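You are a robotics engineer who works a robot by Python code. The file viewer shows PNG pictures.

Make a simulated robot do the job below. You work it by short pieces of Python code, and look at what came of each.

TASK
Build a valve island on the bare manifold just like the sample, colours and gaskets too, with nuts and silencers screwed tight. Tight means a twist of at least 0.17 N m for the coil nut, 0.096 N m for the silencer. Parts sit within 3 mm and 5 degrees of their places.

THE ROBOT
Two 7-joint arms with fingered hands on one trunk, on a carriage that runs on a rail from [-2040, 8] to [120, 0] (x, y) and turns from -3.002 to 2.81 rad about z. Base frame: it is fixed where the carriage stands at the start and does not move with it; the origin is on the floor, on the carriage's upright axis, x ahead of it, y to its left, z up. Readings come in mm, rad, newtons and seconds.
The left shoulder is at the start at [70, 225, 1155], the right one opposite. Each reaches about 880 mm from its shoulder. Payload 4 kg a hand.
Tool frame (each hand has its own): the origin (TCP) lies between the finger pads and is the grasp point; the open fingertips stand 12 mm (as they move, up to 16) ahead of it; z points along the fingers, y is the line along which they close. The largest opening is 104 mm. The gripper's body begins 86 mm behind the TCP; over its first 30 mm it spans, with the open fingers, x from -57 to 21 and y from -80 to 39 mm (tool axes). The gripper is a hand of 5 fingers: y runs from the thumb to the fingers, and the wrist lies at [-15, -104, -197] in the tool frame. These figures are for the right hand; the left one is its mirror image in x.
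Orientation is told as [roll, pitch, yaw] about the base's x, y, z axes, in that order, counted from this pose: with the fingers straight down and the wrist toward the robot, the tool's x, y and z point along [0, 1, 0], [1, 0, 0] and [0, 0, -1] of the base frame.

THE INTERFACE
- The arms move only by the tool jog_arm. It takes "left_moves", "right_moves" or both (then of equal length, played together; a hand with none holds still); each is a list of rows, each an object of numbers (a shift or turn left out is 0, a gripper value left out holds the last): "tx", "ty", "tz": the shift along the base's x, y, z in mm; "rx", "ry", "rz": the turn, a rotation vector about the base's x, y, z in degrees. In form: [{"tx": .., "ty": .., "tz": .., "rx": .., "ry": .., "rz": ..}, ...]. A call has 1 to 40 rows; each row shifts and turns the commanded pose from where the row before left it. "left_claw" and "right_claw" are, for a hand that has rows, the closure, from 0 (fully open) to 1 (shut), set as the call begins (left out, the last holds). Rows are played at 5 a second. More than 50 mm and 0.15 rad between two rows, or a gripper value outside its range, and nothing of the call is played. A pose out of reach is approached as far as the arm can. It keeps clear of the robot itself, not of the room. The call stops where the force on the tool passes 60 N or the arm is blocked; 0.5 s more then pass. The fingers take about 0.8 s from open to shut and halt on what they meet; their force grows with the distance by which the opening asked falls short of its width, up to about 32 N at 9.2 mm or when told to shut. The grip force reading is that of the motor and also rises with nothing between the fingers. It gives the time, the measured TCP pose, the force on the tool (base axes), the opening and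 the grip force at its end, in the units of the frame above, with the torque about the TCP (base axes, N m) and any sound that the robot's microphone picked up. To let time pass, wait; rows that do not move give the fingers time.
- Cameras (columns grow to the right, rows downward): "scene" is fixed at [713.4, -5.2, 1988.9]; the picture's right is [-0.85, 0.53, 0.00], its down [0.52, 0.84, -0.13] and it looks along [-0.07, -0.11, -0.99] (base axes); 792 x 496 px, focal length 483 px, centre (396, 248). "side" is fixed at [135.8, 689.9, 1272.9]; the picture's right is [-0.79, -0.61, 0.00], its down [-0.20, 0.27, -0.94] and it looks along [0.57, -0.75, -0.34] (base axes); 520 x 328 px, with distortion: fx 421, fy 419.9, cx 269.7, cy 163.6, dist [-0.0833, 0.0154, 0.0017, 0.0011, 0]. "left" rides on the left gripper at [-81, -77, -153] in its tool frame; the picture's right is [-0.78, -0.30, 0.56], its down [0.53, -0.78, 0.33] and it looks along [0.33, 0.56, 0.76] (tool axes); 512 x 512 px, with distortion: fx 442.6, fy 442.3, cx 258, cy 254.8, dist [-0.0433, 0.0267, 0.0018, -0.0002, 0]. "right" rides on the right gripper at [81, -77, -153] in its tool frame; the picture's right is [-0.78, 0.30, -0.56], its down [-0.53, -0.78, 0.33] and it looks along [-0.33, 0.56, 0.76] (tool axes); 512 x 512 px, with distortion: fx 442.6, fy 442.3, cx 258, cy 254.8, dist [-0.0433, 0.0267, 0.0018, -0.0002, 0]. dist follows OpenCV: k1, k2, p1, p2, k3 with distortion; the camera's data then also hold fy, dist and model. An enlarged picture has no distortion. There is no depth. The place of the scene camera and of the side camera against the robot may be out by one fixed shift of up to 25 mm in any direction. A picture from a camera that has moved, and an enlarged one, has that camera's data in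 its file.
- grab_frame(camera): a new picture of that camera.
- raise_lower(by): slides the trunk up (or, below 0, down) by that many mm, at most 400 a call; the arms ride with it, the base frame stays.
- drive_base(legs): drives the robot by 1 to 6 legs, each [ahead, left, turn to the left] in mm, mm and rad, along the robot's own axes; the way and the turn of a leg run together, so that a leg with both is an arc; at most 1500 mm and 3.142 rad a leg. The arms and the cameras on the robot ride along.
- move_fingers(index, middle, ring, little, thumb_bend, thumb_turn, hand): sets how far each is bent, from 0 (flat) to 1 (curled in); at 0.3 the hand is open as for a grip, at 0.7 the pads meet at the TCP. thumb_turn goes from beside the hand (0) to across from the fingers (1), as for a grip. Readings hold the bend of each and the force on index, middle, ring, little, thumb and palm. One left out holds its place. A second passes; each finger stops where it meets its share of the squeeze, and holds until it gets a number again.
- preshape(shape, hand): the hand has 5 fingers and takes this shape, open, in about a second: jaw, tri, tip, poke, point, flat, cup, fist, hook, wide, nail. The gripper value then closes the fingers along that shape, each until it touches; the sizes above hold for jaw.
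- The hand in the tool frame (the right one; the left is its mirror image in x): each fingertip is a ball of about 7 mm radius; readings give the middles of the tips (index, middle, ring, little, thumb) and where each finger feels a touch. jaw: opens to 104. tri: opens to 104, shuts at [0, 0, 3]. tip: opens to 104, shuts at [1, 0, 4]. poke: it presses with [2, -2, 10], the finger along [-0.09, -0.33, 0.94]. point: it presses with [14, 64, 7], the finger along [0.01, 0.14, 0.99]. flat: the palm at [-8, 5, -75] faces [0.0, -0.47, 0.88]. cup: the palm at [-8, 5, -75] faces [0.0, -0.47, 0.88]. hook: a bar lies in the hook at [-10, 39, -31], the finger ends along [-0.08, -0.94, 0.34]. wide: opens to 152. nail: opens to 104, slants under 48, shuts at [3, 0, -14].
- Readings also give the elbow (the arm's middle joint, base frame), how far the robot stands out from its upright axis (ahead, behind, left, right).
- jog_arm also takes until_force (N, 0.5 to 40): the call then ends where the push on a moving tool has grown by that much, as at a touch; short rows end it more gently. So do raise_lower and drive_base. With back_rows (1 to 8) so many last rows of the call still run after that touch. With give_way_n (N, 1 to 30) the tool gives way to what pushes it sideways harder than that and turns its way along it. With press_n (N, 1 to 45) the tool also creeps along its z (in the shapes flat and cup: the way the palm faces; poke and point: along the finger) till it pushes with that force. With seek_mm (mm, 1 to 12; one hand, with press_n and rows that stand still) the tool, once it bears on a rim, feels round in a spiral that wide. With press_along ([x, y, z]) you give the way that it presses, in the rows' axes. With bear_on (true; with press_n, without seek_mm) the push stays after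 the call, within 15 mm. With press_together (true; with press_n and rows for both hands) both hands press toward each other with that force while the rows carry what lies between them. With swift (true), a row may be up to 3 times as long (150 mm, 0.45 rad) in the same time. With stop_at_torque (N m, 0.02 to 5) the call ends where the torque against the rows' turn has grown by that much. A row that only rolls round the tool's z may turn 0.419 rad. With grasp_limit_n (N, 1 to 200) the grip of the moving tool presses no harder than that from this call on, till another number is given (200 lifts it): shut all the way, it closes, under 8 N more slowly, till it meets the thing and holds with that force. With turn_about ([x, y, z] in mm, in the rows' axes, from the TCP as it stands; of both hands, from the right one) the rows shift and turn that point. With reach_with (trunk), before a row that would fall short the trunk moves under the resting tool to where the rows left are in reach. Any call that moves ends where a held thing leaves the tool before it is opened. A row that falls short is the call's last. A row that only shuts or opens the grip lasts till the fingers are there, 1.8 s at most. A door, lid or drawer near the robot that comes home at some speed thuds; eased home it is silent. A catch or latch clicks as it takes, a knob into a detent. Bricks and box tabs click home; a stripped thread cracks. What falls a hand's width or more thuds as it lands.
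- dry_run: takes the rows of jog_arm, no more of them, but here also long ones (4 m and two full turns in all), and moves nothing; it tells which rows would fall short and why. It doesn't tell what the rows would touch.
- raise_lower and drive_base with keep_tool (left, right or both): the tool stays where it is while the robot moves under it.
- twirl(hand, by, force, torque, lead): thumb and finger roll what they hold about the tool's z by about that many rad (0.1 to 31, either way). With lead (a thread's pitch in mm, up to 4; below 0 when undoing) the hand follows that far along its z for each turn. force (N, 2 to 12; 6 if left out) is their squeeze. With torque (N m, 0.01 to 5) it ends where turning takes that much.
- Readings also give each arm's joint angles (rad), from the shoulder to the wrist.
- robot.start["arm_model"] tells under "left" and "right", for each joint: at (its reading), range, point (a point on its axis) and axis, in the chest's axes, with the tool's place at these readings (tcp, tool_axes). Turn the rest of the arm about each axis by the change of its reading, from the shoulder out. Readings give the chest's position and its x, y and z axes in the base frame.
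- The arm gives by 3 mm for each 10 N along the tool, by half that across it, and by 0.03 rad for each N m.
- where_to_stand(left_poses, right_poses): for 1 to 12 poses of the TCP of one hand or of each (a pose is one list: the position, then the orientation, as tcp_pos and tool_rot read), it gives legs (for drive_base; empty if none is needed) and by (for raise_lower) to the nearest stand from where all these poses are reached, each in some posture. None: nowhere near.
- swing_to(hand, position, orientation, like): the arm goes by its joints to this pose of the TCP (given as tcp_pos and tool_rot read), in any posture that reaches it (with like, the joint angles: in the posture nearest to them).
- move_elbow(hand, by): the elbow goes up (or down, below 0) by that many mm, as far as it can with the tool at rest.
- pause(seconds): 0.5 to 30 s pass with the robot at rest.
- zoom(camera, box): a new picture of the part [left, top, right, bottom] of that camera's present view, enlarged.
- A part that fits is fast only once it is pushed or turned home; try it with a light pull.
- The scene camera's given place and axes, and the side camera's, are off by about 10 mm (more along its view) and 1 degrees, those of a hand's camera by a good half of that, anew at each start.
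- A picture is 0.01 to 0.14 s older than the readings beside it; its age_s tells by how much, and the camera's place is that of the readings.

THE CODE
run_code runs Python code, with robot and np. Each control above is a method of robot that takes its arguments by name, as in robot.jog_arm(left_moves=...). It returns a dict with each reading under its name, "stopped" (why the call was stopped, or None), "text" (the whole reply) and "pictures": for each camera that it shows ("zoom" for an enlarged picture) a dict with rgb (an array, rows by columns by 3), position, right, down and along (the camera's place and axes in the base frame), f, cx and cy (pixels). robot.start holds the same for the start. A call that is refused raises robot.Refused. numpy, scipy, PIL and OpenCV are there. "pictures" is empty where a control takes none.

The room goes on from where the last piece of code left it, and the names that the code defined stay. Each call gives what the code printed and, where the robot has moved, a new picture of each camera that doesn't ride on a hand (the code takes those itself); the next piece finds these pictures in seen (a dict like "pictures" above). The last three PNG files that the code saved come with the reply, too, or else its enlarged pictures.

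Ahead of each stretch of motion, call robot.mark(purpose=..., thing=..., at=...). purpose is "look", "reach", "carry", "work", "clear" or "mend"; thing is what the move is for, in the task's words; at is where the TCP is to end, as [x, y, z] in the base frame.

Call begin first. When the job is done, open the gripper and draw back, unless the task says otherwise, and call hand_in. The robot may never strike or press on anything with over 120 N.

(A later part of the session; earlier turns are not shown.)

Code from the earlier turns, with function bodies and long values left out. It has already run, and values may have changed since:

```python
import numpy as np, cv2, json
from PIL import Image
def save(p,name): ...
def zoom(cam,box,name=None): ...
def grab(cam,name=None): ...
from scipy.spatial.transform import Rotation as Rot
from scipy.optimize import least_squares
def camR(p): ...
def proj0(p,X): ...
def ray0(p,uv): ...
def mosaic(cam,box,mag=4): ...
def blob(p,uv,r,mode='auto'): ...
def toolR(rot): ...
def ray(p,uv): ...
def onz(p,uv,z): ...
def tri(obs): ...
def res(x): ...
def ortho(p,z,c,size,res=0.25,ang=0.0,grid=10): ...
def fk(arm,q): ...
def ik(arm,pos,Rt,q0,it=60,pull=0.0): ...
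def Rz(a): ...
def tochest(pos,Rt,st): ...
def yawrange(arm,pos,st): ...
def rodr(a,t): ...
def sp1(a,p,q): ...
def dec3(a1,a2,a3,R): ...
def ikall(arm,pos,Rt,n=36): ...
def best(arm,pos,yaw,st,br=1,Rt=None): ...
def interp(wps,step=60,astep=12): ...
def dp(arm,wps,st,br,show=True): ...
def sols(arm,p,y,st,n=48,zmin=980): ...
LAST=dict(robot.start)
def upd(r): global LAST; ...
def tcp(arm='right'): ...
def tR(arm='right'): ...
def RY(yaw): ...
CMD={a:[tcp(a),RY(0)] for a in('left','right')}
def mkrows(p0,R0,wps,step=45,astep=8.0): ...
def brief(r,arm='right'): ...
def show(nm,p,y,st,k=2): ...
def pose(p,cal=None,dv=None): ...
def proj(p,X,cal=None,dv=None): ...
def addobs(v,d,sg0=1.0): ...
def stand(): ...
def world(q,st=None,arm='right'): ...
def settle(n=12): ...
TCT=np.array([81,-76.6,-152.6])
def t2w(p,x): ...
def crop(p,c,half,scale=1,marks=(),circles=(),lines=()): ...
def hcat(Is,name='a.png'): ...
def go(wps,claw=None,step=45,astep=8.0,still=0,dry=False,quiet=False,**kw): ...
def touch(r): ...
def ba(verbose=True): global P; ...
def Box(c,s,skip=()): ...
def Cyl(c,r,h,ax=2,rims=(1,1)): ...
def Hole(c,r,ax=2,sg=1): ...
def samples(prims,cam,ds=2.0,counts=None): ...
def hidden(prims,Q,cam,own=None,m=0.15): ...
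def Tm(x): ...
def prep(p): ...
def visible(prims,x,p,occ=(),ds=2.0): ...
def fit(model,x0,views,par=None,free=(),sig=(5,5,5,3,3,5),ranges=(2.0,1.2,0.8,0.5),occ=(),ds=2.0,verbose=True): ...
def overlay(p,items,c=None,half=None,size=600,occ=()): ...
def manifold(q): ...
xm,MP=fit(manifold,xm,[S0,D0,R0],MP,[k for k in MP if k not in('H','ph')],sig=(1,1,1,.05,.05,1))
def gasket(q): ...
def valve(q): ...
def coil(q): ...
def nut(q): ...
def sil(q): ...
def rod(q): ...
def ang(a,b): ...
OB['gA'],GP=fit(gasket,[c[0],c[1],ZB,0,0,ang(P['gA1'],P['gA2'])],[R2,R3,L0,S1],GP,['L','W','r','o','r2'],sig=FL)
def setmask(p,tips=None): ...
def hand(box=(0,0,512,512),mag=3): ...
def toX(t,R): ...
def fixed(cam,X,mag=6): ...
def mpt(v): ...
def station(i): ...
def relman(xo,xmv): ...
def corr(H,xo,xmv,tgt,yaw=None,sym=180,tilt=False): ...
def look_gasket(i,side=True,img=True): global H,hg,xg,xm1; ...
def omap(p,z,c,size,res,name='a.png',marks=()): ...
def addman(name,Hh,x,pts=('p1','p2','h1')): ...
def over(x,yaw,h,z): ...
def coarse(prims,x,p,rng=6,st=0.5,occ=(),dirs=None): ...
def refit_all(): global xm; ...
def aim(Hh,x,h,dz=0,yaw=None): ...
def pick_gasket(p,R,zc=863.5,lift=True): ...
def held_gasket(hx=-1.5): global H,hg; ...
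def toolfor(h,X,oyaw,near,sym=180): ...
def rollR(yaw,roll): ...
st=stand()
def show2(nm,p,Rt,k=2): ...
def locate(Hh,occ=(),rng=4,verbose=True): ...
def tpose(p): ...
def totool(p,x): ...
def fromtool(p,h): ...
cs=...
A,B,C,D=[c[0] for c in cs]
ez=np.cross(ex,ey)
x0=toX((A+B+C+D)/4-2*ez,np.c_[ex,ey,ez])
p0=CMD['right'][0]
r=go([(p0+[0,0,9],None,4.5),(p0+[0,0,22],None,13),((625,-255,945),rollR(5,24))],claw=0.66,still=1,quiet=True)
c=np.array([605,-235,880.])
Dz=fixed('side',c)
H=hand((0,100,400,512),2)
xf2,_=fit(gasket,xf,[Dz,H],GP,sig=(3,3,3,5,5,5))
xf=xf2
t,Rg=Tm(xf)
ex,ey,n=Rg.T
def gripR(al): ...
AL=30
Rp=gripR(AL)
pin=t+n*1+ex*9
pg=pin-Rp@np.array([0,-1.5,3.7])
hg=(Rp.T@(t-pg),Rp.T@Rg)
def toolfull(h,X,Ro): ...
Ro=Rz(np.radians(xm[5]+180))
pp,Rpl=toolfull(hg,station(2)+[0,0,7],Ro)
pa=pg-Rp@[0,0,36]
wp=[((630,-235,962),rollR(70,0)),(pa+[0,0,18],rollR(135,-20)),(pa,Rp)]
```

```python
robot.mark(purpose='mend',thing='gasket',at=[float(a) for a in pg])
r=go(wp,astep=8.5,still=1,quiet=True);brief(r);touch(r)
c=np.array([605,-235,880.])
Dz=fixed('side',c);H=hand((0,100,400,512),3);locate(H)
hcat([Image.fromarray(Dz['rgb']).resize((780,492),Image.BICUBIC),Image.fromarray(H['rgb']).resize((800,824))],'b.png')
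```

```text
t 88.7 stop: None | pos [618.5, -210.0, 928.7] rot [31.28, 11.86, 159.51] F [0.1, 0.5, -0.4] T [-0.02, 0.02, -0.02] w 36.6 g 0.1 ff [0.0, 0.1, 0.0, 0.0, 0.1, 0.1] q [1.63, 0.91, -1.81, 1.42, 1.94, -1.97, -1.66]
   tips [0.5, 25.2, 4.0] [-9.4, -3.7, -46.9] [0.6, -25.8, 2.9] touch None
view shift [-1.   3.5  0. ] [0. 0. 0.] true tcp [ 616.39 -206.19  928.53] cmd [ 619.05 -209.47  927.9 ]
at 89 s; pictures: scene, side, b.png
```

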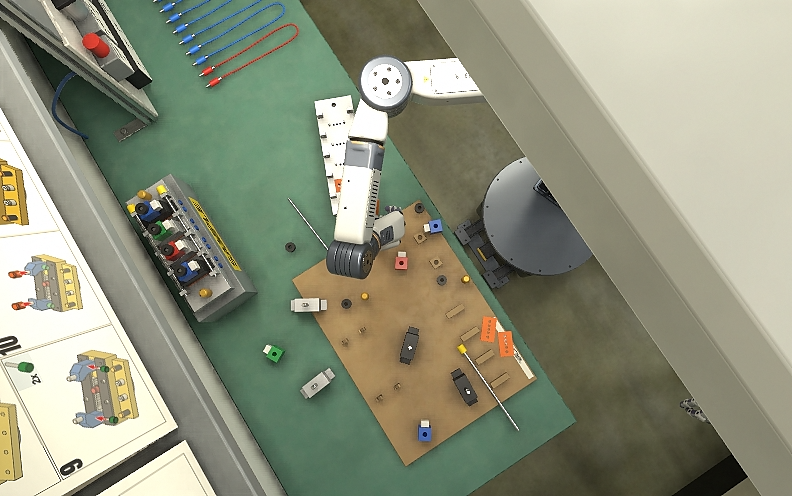

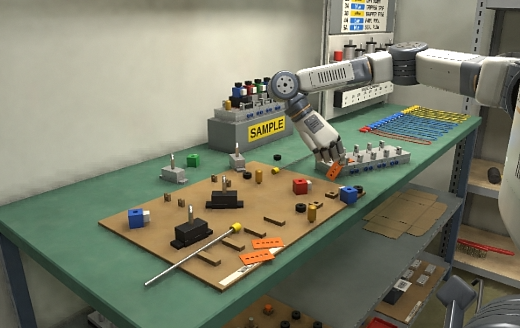

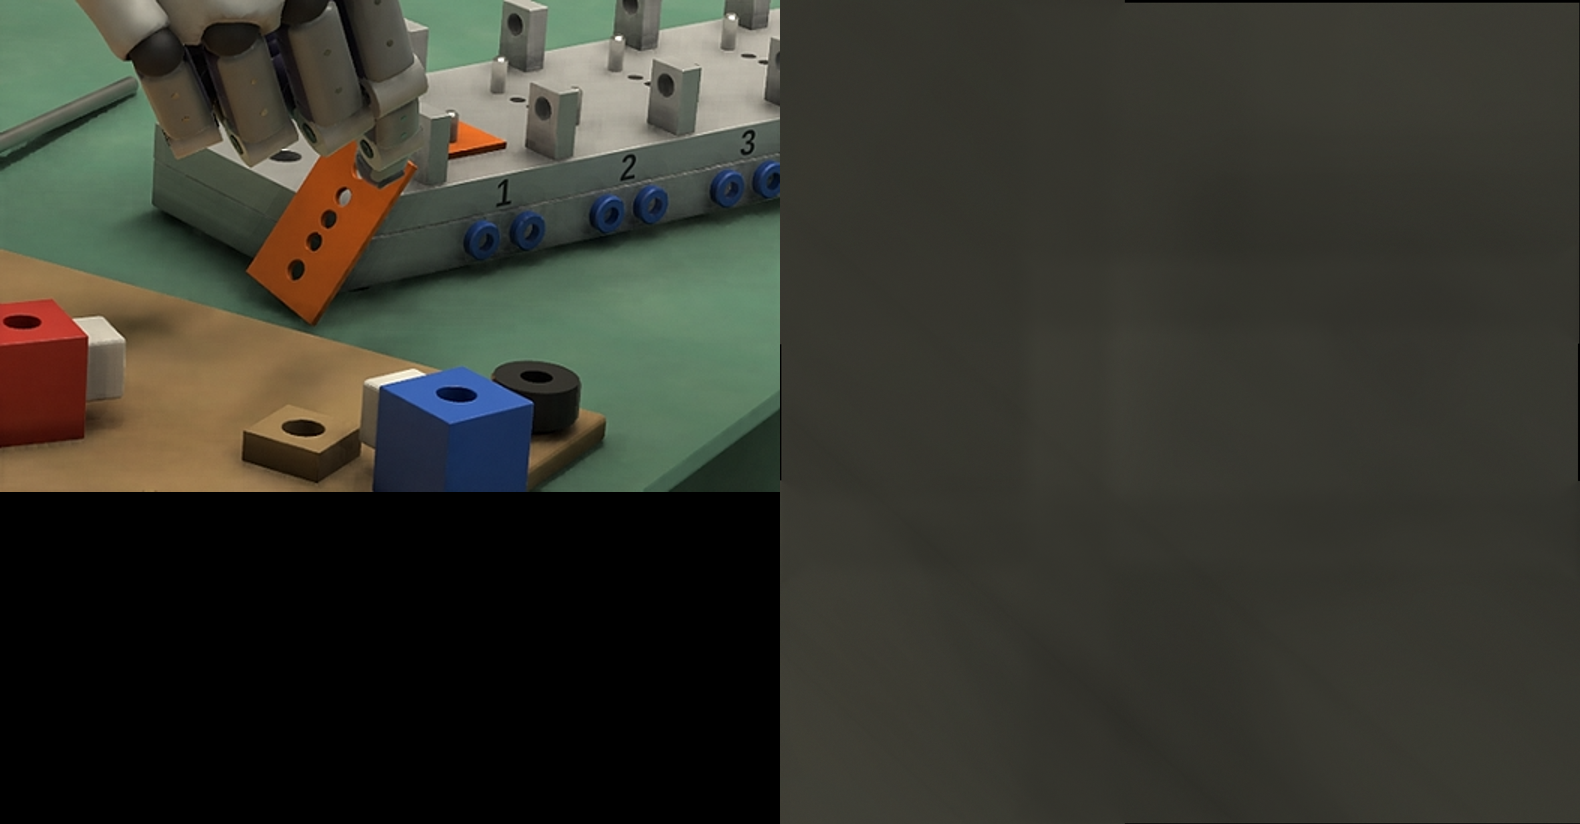

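```python
def camclear(q):
    p,R,pts=world(q);c=p+R@TCT;a,b=pts[3],pts[5];d=(b-a)/np.linalg.norm(b-a)
    out=[]
    for s in(0,30,60):
        X=c+(p-c)/np.linalg.norm(p-c)*s;u=np.clip((X-a)@d,0,np.linalg.norm(b-a));out.append(np.linalg.norm(X-a-u*d))
    return np.round(out)
print(camclear(LAST['right_joint angles']),LAST['right_elbow'],camclear([1.43,0.7,-1.57,1.27,2.14,-1.49,-1.67]))
for pp_ in (pa,pg):
  for o in sorted([o for o in sols('right',pp_,Rp,st,n=48) if o[1][5]<0 and o[1][2]<0.9 and o[1][0]>-0.5],key=lambda o:o[2][2]): print('%.2f'%o[0],o[1],round(o[2][2]+st[2]),camclear(o[1]))
xf2,_=fit(gasket,xf,[Dz],GP,sig=(1,1,1,2,2,2));print(xf2-xf)
```

```text
[21. 45. 73.] [502.3, -353.2, 1166.4] [ 60.  86. 112.]
0.03 [ 1.6   0.91 -1.78  1.42  1.92 -1.98 -1.65] 1163 [21. 44. 72.]
0.11 [ 1.73  0.88 -1.98  1.42  2.01 -1.9  -1.69] 1188 [27. 52. 81.]
0.19 [ 1.84  0.84 -2.17  1.42  2.09 -1.82 -1.73] 1213 [35. 61. 89.]
0.23 [ 1.94  0.79 -2.34  1.42  2.18 -1.75 -1.78] 1236 [44. 68. 96.]
0.07 [ 2.01  0.73 -2.49  1.42  2.27 -1.68 -1.83] 1257 [ 52.  76. 102.]
0.04 [ 1.5   0.95 -1.72  1.41  1.84 -1.96 -1.7 ] 1142 [25. 48. 76.]
0.13 [ 1.64  0.93 -1.93  1.41  1.93 -1.88 -1.73] 1167 [32. 56. 84.]
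0.21 [ 1.76  0.89 -2.13  1.41  2.02 -1.8  -1.76] 1192 [39. 64. 91.]
0.26 [ 1.86  0.84 -2.3   1.41  2.11 -1.72 -1.8 ] 1215 [47. 72. 98.]
0.10 [ 1.94  0.78 -2.47  1.41  2.2  -1.65 -1.85] 1236 [ 55.  79. 104.]
fit [ 622.7  -229.33  886.77   24.39  -59.56 -132.02] sd [0.46 0.83 0.36 1.05 0.39 1.15] n [175] inl 0.95 {}
[ 0.17 -0.08 -0.1   0.55 -0.3  -0.7 ]
at 89 s; pictures: none, as the robot has not moved
```

```python
robot.mark(purpose='mend',thing='gasket',at=[float(a) for a in pg])
r=upd(robot.move_elbow(hand='right',by=85));brief(r);print(r['right_elbow'],camclear(r['right_joint angles']))
H=hand((0,100,400,512),3);Image.fromarray(H['rgb']).resize((800,824)).save('b.png')
```

```text
t 90.3 stop: None | pos [618.9, -209.4, 928.8] rot [31.34, 11.57, 159.57] F [-0.3, 0.3, 0.5] T [0.0, 0.02, -0.03] w 36.6 g 0.1 ff [0.1, 0.0, 0.0, 0.1, 0.0, 0.1] q [1.99, 0.75, -2.44, 1.41, 2.25, -1.71, -1.83]
[505.0, -313.3, 1246.8] [49. 73. 99.]
at 90 s; pictures: scene, side, b.png
```

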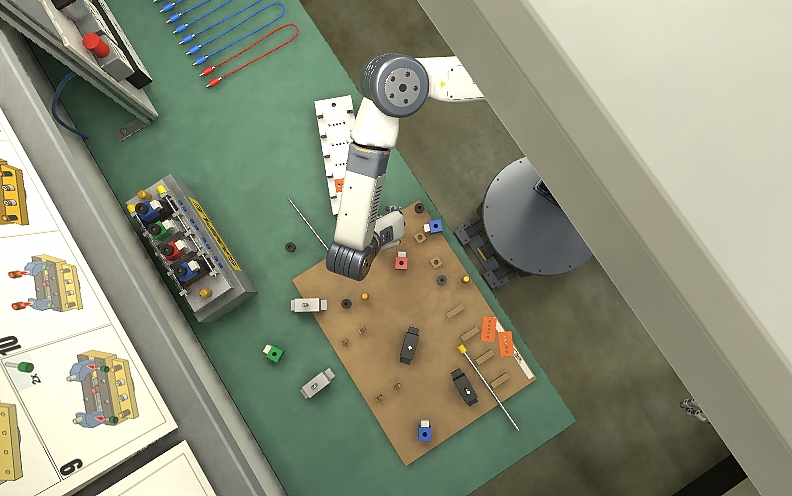

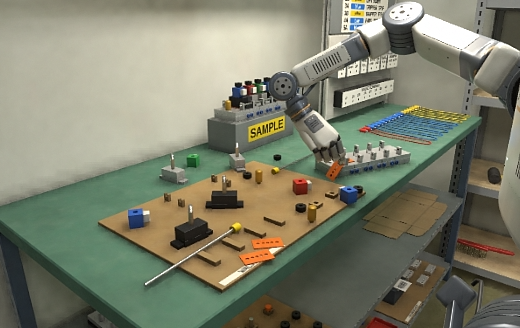

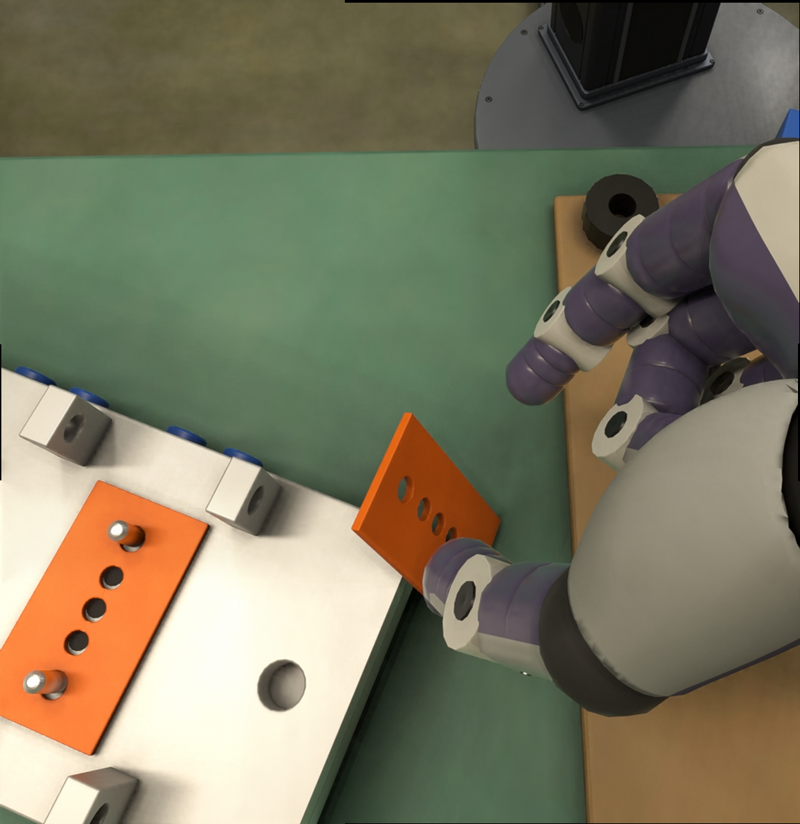

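```python
G1occ=[(gasket(GP),np.r_[station(1),0,0,xm[5]])]
locate(H,[(gasket(GP),xf)]+G1occ);Dz=fixed('side',c)
xf,_=fit(gasket,xf2,[Dz,H],GP,sig=(2,2,2,3,3,3))
t,Rg=Tm(xf);ex,ey,n=Rg.T;Rp=gripR(AL);pin=t+n*1+ex*9
a,B=tpose(H);print('pinch point in tool',B.T@(pin-a),'turn',Rot.from_matrix(Rp@B.T).as_rotvec(degrees=True))
def servo(Hh,pgoal,Rgoal=None):
    """command that takes the tool from where the view Hh shows it to pgoal/Rgoal"""
    a,B=tpose(Hh);Rc=CMD['right'][1] if Rgoal is None else Rgoal@B.T@CMD['right'][1]
    return CMD['right'][0]+pgoal-a,Rc
pg=pin-Rp@np.array([0.5,-0.5,3.5])
p1,R1_=servo(H,pg-Rp@[0,0,11],Rp)
r=go([(p1,R1_)],step=9,still=1,claw=0.66,quiet=True);brief(r);touch(r)
H=hand((0,100,400,512),3);locate(H,[(gasket(GP),xf)]+G1occ);Dz=fixed('side',c)
xf,_=fit(gasket,xf,[Dz,H],GP,sig=(2,2,2,3,3,3))
t,Rg=Tm(xf);ex,ey,n=Rg.T;pin=t+n*1+ex*9
a,B=tpose(H);print('pinch point in tool',B.T@(pin-a),'ends',B.T@(pin-15.75*ey-a),B.T@(pin+15.75*ey-a))
hcat([overlay(H,[(gasket(GP),xf)],half=250,size=500),overlay(Dz,[(gasket(GP),xf)],size=500)],'a.png')
```

```text
view shift [ 0.01  2.1  -0.28] [-0.18 -0.15  0.11] true tcp [ 617.47 -208.19  928.17] cmd [ 619.05 -209.47  927.9 ]
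fit [ 622.7  -229.51  886.77   23.    -59.24 -131.11] sd [0.03 0.04 0.07 0.25 0.14 0.26] n [175, 133] inl 0.90 {}
pinch point in tool [ 0.4  -3.6  40.84] turn [ 0.15  0.21 -0.7 ]
t 91.3 stop: None | pos [620.6, -228.1, 907.4] rot [31.23, 11.52, 159.11] F [-0.3, 0.5, -0.8] T [0.01, -0.01, -0.02] w 36.6 g 0.0 ff [0.1, 0.0, 0.0, 0.0, 0.1, 0.0] q [1.91, 0.81, -2.37, 1.39, 2.17, -1.72, -1.83]
   tips [0.5, 25.2, 4.0] [-9.4, -3.7, -46.9] [0.6, -25.8, 2.9] touch None
view shift [0.8  2.13 0.87] [ 0.43 -0.25 -0.  ] true tcp [ 620.23 -224.32  907.51] cmd [ 621.62 -224.94  906.48]
fit [ 622.67 -229.41  886.73   22.04  -58.61 -130.51] sd [0.04 0.03 0.08 0.28 0.14 0.26] n [150, 156] inl 0.86 {}
pinch point in tool [-0.21  0.15 14.84] ends [-0.23 15.9  14.69] [ -0.19 -15.6   14.99]
at 91 s; pictures: scene, side, a.png
```

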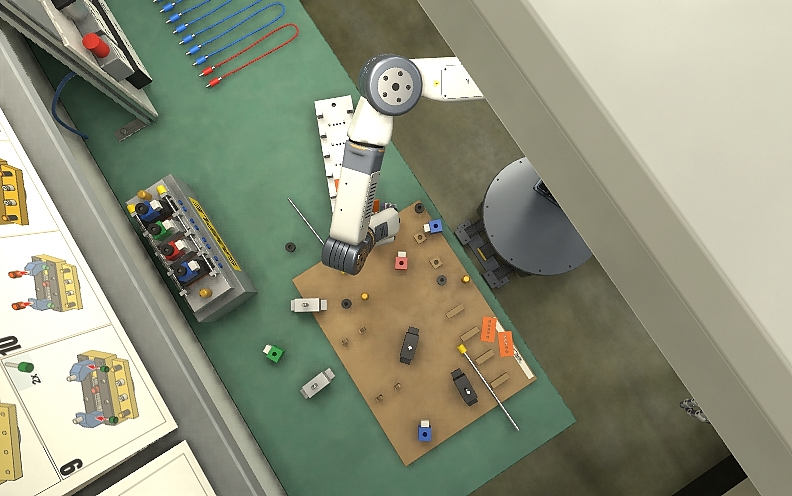

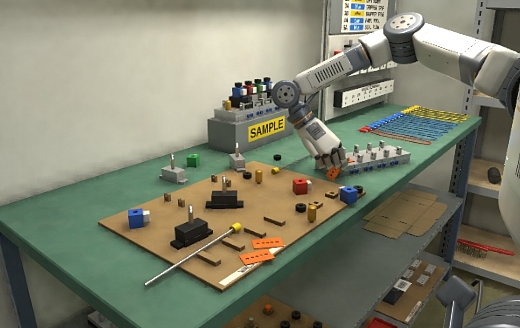

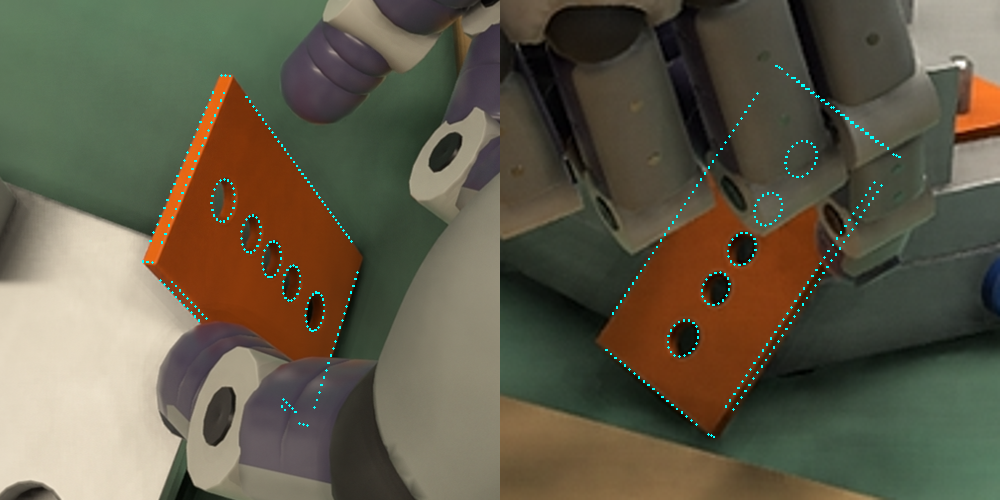

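```python
p0,R=CMD['right']
r=go([(p0+R@[-0.6,0.2,11.4],None)],step=6,still=1,quiet=True);brief(r)
r=go([],claw=1.0,grasp_limit_n=4,still=2,quiet=True);brief(r);touch(r)
H=hand((0,100,400,512),3);locate(H,[(gasket(GP),xf)]+G1occ);Dz=fixed('side',c)
x,_=fit(gasket,xf,[Dz,H],GP,sig=(2,2,2,3,3,3));hg=totool(H,x)
t,Rg=Tm(x);ex,ey,n=Rg.T;pin=t+n*1+ex*9
a,B=tpose(H);print('pinch point in tool',B.T@(pin-a),'ends',B.T@(pin-15.75*ey-a),B.T@(pin+15.75*ey-a))
hcat([overlay(H,[(gasket(GP),x)],half=250,size=500),overlay(Dz,[(gasket(GP),x)],size=500)],'a.png')
```

```text
t 92.2 stop: None | pos [620.4, -231.7, 897.6] rot [31.34, 11.52, 159.11] F [0.1, 0.8, 0.9] T [0.0, 0.0, -0.03] w 36.6 g 0.1 ff [0.0, 0.0, 0.0, 0.1, 0.0, 0.0] q [1.86, 0.84, -2.31, 1.39, 2.12, -1.73, -1.82]
t 93.6 stop: None | pos [620.6, -231.7, 897.7] rot [31.23, 11.63, 159.11] F [1.6, 0.0, 1.1] T [-0.01, -0.01, -0.02] w 24.1 g 2.3 ff [0.1, 0.0, 0.0, 0.1, 0.9, 0.1] q [1.86, 0.83, -2.31, 1.39, 2.12, -1.73, -1.82]
   tips [1.3, 15.1, 3.0] [-7.7, -3.8, -53.6] [0.8, -17.7, 2.3] touch [None, None, None, None, [-4.1, -19.3, 10.2]]
view shift [ 0.06  2.43 -0.88] [-0.15 -0.15  0.13] true tcp [ 620.26 -230.13  896.85] cmd [ 621.36 -230.66  896.61]
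fit [ 622.47 -228.92  886.9    21.13  -60.27 -130.27] sd [0.11 0.08 0.18 1.   0.28 0.66] n [87, 14] inl 0.74 {}
pinch point in tool [0.35 0.27 2.15] ends [ 0.36 16.01  1.66] [  0.33 -15.48   2.63]
at 94 s; pictures: scene, side, a.png
```

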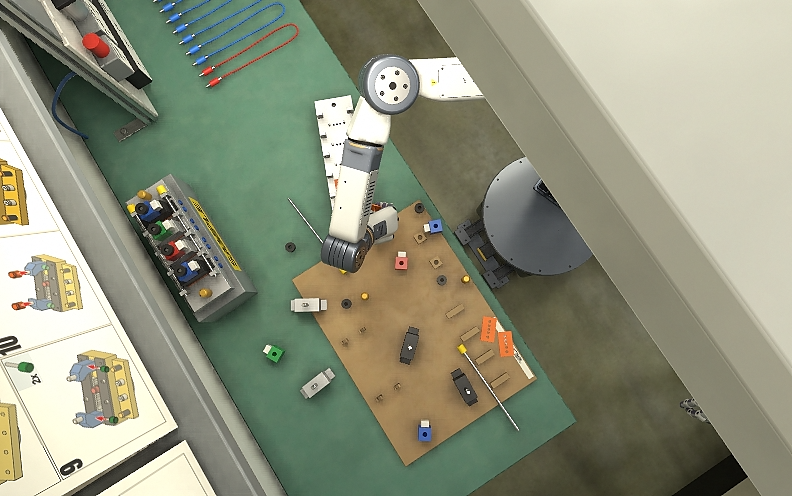

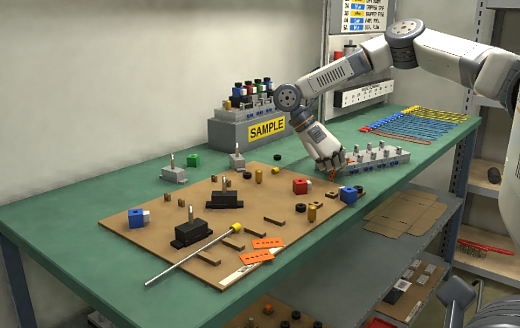

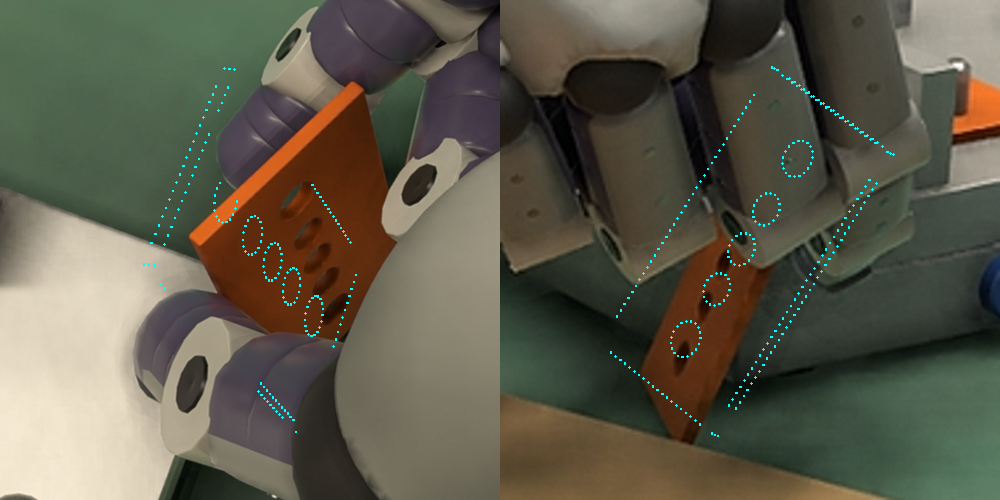

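```python
uv=proj(H,pin)[0]
crop(H,uv+[30,0],220,2).save('a.png')
Sz=fixed('scene',c)
hcat([crop(Dz,proj(Dz,pin)[0],100,4),crop(Sz,proj(Sz,pin)[0],130,800/260)],'b.png')
print(uv+[30,0]-220,proj(Dz,pin)[0]-100,proj(Sz,pin)[0]-130)
```

```text
[572.13 476.28] [130.46  28.84] [238.19 138.82]
at 94 s; pictures: a.png, b.png
```

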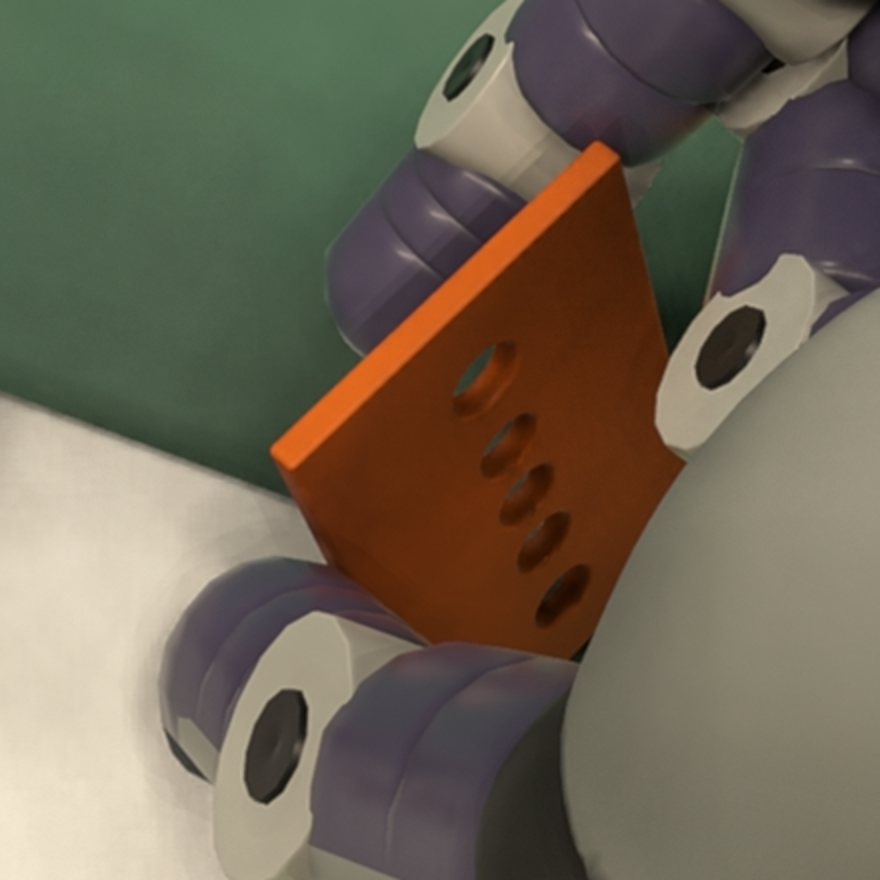

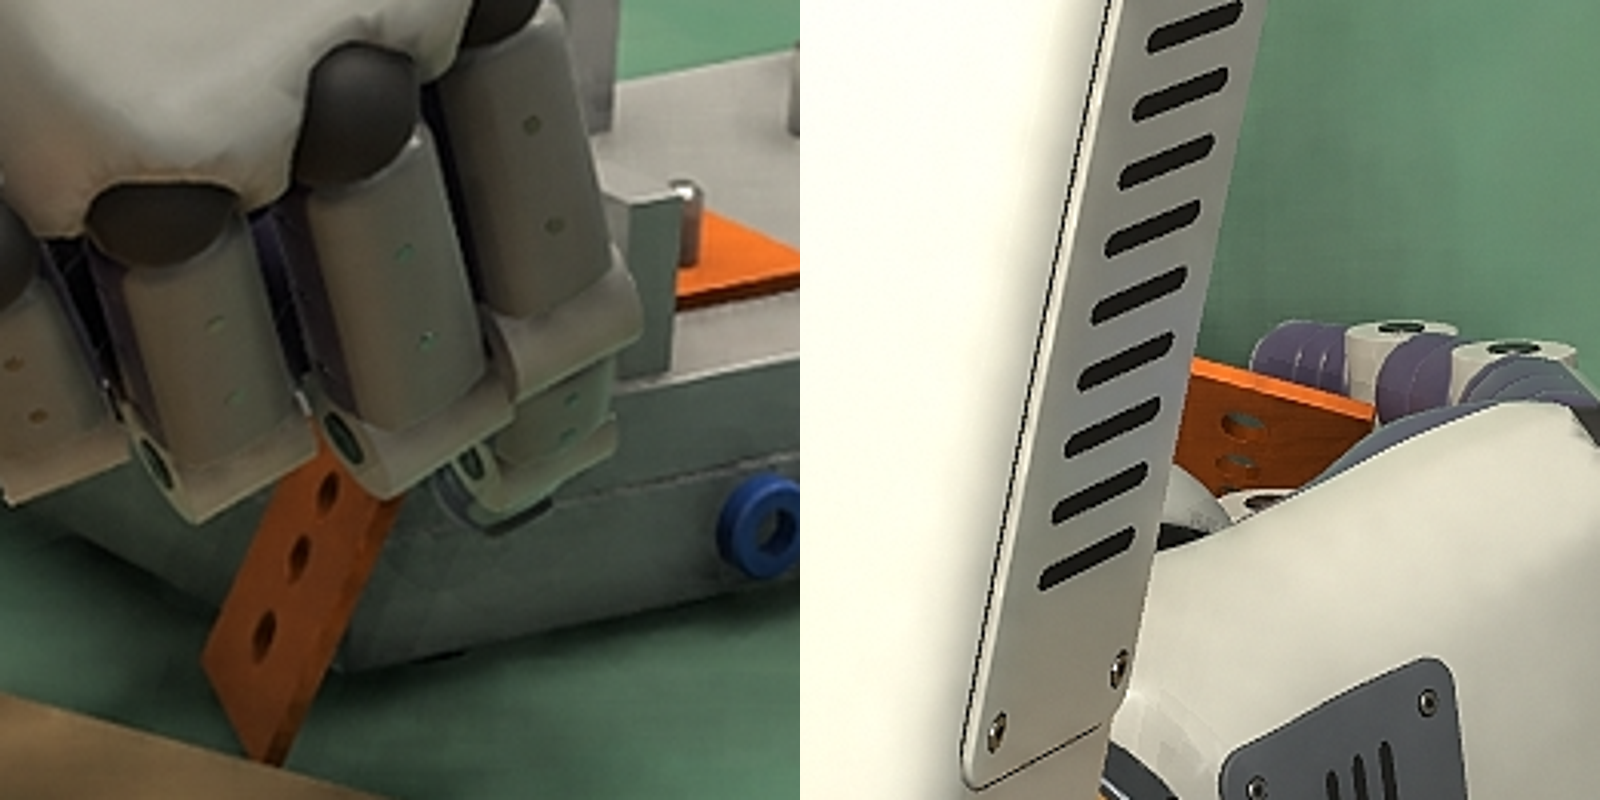

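```python
oH=np.array([572,476]);oD=np.array([130,28])
obs=[(H,(28,-15.7,2),oH+np.array([619,156])/2),(H,(28,15.7,2),oH+np.array([290,471])/2),(H,(18,0,2),oH+np.array([486,378])/2),(H,(-18,0,2),oH+np.array([563,596])/2),(H,(0,0,2),oH+np.array([527,495])/2),
(Dz,(-28,15.7,2),oD+np.array([201,660])/4),(Dz,(-28,-15.7,2),oD+np.array([262,763])/4),(Dz,(-18,0,2),oD+np.array([264,637])/4),(Dz,(0,0,2),oD+np.array([328,490])/4)]
def pnp(obs,x0):
    f=lambda x:np.concatenate([proj(p,Tm(x)[0]+Tm(x)[1]@np.array(X,float))[0]-uv for p,X,uv in obs])
    s=least_squares(f,x0);print('pnp res',s.fun.round(1));return s.x
x=pnp(obs,xf);x,_=fit(gasket,x,[H],GP,sig=(.3,.3,.3,1,1,1));xf=x
t,Rg=Tm(x);print(t,Rg);hg=totool(H,x);print(*hg)
for s in((-28,-15.7),(-28,15.7),(28,15.7),(28,-15.7),(9,15.7),(9,-15.7)): print(s,(t+Rg@[*s,1]).round(1),(hg[0]+hg[1]@[*s,1]).round(1))
for tip in np.array(LAST['right_fingertips'])[[0,4]]: print('tip in gasket frame',hg[1].T@(tip-hg[0]))
```

```text
pnp res [-0.3  0.2  0.5 -0.6 -0.4  1.1 -0.1 -1.2 -0.1 -0.3 -0.5 -0.7 -1.1  1.3 -0.4 -1.  -0.6  0.1]
fit [ 621.21 -221.78  886.8     4.27  -70.32 -142.12] sd [0.07 0.04 0.29 0.56 0.19 0.37] n [96] inl 0.83 {}
[ 621.21 -221.78  886.8 ] [[-0.27  0.67  0.7 ]
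 [-0.21 -0.74  0.64]
 [ 0.94  0.03  0.34]]
[-11.86   4.1    3.8 ] [[ 0.74  0.31 -0.59]
 [-0.02 -0.87 -0.48]
 [-0.67  0.37 -0.64]]
(-28, -15.7) [ 618.9 -203.7  860.4] [-38.1  18.   16. ]
(-28, 15.7) [ 639.8 -227.   861.2] [-28.4  -9.5  27.7]
(28, 15.7) [ 624.9 -238.6  913.9] [ 13.2 -10.7  -9.7]
(28, -15.7) [ 604.  -215.2  913.1] [  3.5  16.7 -21.4]
(9, 15.7) [ 630.  -234.7  896. ] [ -0.9 -10.3   3. ]
(9, -15.7) [ 609.  -211.3  895.2] [-10.6  17.2  -8.7]
tip in gasket frame [ 10.09  -5.86 -12.6 ]
tip in gasket frame [10.89 22.42  4.02]
at 94 s; pictures: none, as the robot has not moved
```

```python
p0,R=CMD['right']
r=go([(p0+[-1.0,1.0,3.0],None)],claw=1.0,grasp_limit_n=5,still=5,quiet=True);brief(r);touch(r)
H=hand((0,100,400,512),3);locate(H,[(gasket(GP),xf)]+G1occ);Dz=fixed('side',c)
hcat([crop(H,uv+[30,0],250,1.4),crop(Dz,proj(Dz,pin)[0],100,3.5)],'b.png')
```

```text
t 95.3 stop: None | pos [619.9, -231.3, 901.0] rot [31.23, 11.52, 159.11] F [0.4, -0.2, 1.2] T [-0.01, -0.01, 0.03] w 0.0 g 3.3 ff [2.1, 2.4, 0.1, 0.1, 3.1, 0.0] q [1.85, 0.85, -2.27, 1.4, 2.1, -1.75, -1.8]
   tips [2.4, 5.2, 4.4] [-9.5, -3.0, -51.0] [0.1, -9.1, 3.1] touch [[-0.4, 10.2, -21.4], [-7.1, 15.2, -28.7], None, None, [-1.3, -4.0, 0.6]]
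view shift [ 1.34  2.2  -0.98] [-0.05 -0.11  0.09] true tcp [ 619.11 -229.38  899.49] cmd [ 620.36 -229.66  899.61]
at 95 s; pictures: scene, side, b.png
```

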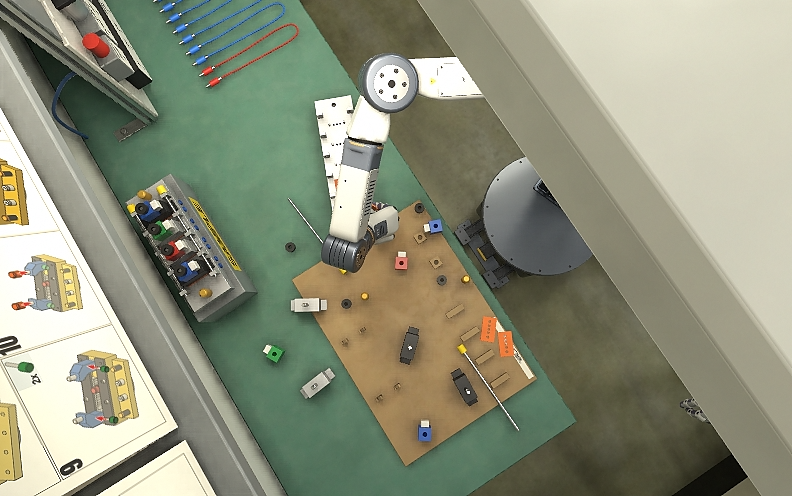

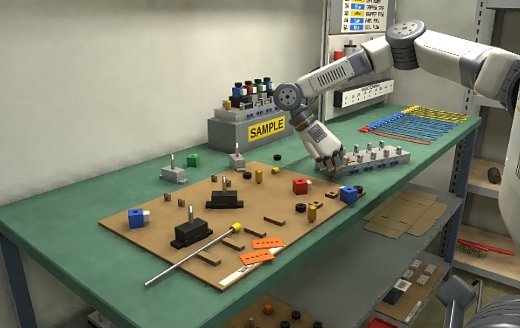

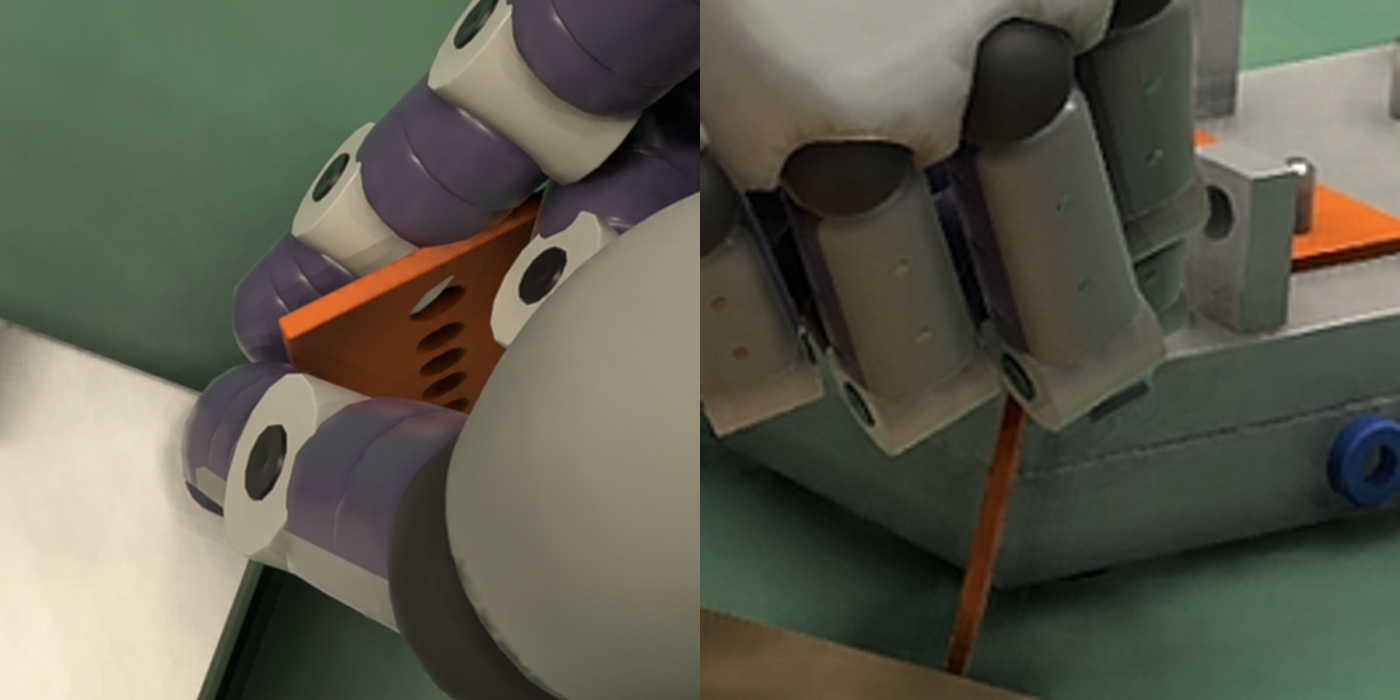

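```python
oH=np.array([int(uv[0]+30-250),int(uv[1]-250)]);oD=(proj(Dz,pin)[0]-100).astype(int)
obs=[(H,(28,15.7,2),oH+np.array([291,337])/1.4),(H,(28,15.7,0),oH+np.array([280,319])/1.4),(H,(18,0,2),oH+np.array([440,303])/1.4),(H,(8,0,2),oH+np.array([442,336])/1.4),(H,(0,0,2),oH+np.array([445,361])/1.4),(H,(-8,0,2),oH+np.array([447,384])/1.4),
(Dz,(-28,-15.7,2),oD+np.array([948-700,672])/3.5)]
x=pnp(obs,xf);H['mask']=None
t,Rg=Tm(x);print(t,Rg);hg=totool(H,x);print(*hg)
for s in((-28,-15.7),(-28,15.7),(28,15.7),(28,-15.7)): print(s,(t+Rg@[*s,1]).round(1),(hg[0]+hg[1]@[*s,1]).round(1))
for tip in [LAST['right_fingertips'][0],LAST['right_fingertips'][4]]+[q for q in LAST['right_touch'] if q]: print('in gasket frame',hg[1].T@(tip-hg[0]))
hcat([overlay(H,[(gasket(GP),x)],half=200,size=500),overlay(Dz,[(gasket(GP),x)],size=500)],'a.png');xf=x
```

```text
pnp res [-0.7  0.5  0.8  0.5  0.3 -0.6  0.4 -0.3 -0.5 -0.5 -0.9 -0.5 -2.9  0.2]
[ 616.72 -216.61  889.72] [[-0.11  0.4   0.91]
 [-0.09 -0.91  0.39]
 [ 0.99 -0.04  0.14]]
[-13.73   8.62   1.22] [[ 0.62  0.51 -0.6 ]
 [-0.13 -0.68 -0.72]
 [-0.78  0.53 -0.35]]
(-28, -15.7) [ 614.3 -199.3  862.8] [-39.7  22.3  14.3]
(-28, 15.7) [ 627.  -228.   861.5] [-23.6   1.   30.8]
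(28, 15.7) [ 620.9 -233.1  916.9] [ 11.   -6.5 -12.6]
(28, -15.7) [ 608.3 -204.4  918.2] [ -5.1  14.8 -29.1]
in gasket frame [ 7.95 12.27 -8.26]
in gasket frame [ 9.45 20.11  3.9 ]
in gasket frame [25.55 -6.12 -1.17]
in gasket frame [ 26.4  -16.79   1.77]
in gasket frame [ 9.84 14.61  1.93]
at 95 s; pictures: a.png
```

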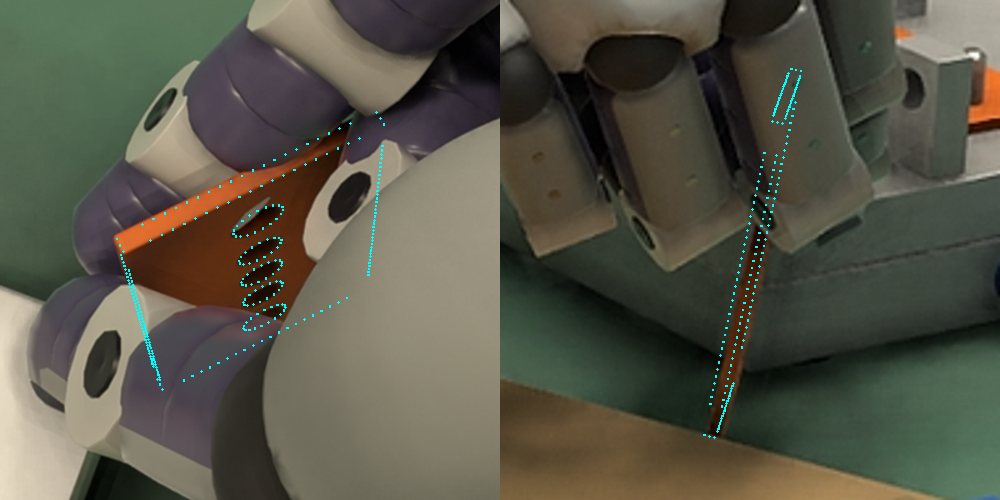

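```python
p0,R=CMD['right']
robot.mark(purpose='mend',thing='gasket',at=[float(p0[0]-40),float(p0[1]-20),float(p0[2]-1)])
r=go([(p0+[-14,0,0.5],None,7),(p0+[-40,-20,0],None,9),(p0+[-40,-20,-1.5],None)],still=1,quiet=True);brief(r);touch(r)
H=hand((0,100,400,512),2);c=np.array([570,-235,880.]);Dz=fixed('side',c)
hcat([crop(H,(480,440),200,1.5),Image.fromarray(Dz['rgb']).resize((780,492),Image.BICUBIC)],'b.png')
```

```text
t 97.6 stop: None | pos [580.3, -250.4, 899.7] rot [31.28, 11.17, 159.05] F [-0.8, 0.1, 0.7] T [0.01, 0.03, -0.01] w 1.0 g 3.4 ff [2.0, 2.0, 0.1, 0.1, 2.8, 0.1] q [1.86, 0.99, -2.23, 1.58, 2.04, -1.76, -1.72]
   tips [2.4, 5.2, 4.4] [-8.9, -3.4, -53.5] [0.1, -9.1, 3.1] touch [[-1.7, -0.4, 1.4], [-6.1, 15.5, -29.9], None, None, [-1.2, -3.4, -0.4]]
at 98 s; pictures: scene, side, b.png
```

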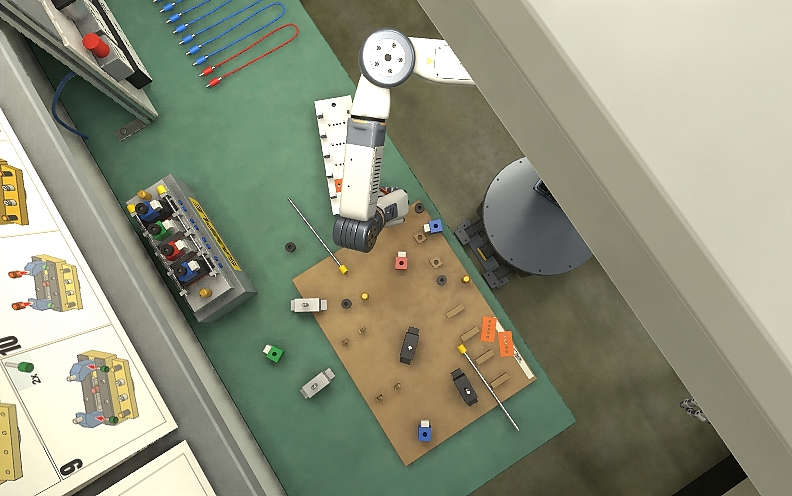

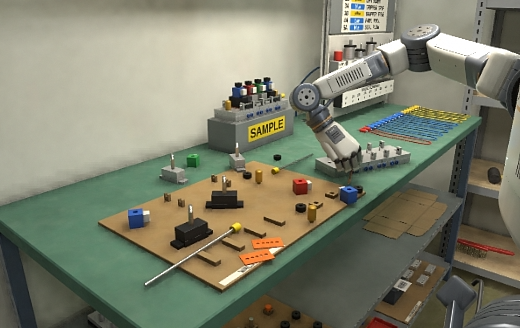

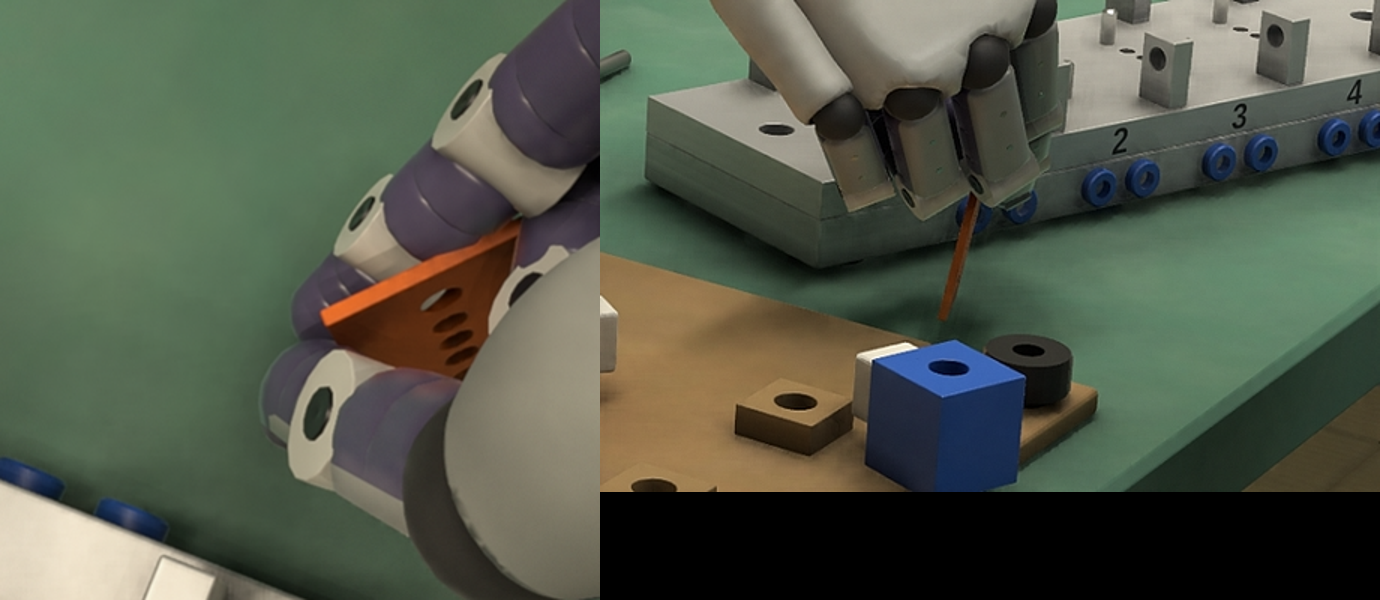

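```python
p0,R=CMD['right']
r=go([(p0+[-2,-1,-3],None)],still=1,quiet=True);brief(r);touch(r)
p0,R=CMD['right']
r=go([(p0+[-4,-2,-1],None),(p0+[-24,-12,-9],None,6),(p0+[-34,-18,-4],None,7)],claw=0.6,still=1,quiet=True);brief(r);touch(r)
H=hand((0,100,400,512),2);Dz=fixed('side',c)
hcat([crop(H,(480,440),250,1.2),Image.fromarray(Dz['rgb']).resize((780,492),Image.BICUBIC)],'b.png')
```

```text
t 98.5 stop: None | pos [577.7, -252.6, 897.0] rot [31.28, 11.17, 159.05] F [-0.6, 0.7, 0.9] T [0.0, 0.01, 0.01] w 0.0 g 3.8 ff [2.6, 1.3, 0.1, 0.1, 2.8, 0.0] q [1.86, 1.0, -2.23, 1.59, 2.03, -1.75, -1.72]
   tips [1.4, 3.8, 4.0] [-8.6, -3.3, -54.8] [1.6, -8.0, 3.9] touch [[0.5, 8.0, -20.4], [-7.6, 15.4, -30.1], None, None, [0.3, -3.0, -1.8]]
t 100.5 stop: None | pos [546.0, -271.0, 893.4] rot [31.28, 11.17, 159.05] F [0.3, 0.2, -1.3] T [0.01, -0.03, 0.02] w 41.0 g 0.2 ff [0.0, 0.0, 0.0, 0.0, 0.1, 0.1] q [1.87, 1.11, -2.23, 1.73, 1.98, -1.75, -1.67]
   tips [0.0, 28.6, 4.2] [-8.5, -3.6, -47.1] [0.0, -29.6, 3.7] touch None
at 101 s; pictures: scene, side, b.png
```

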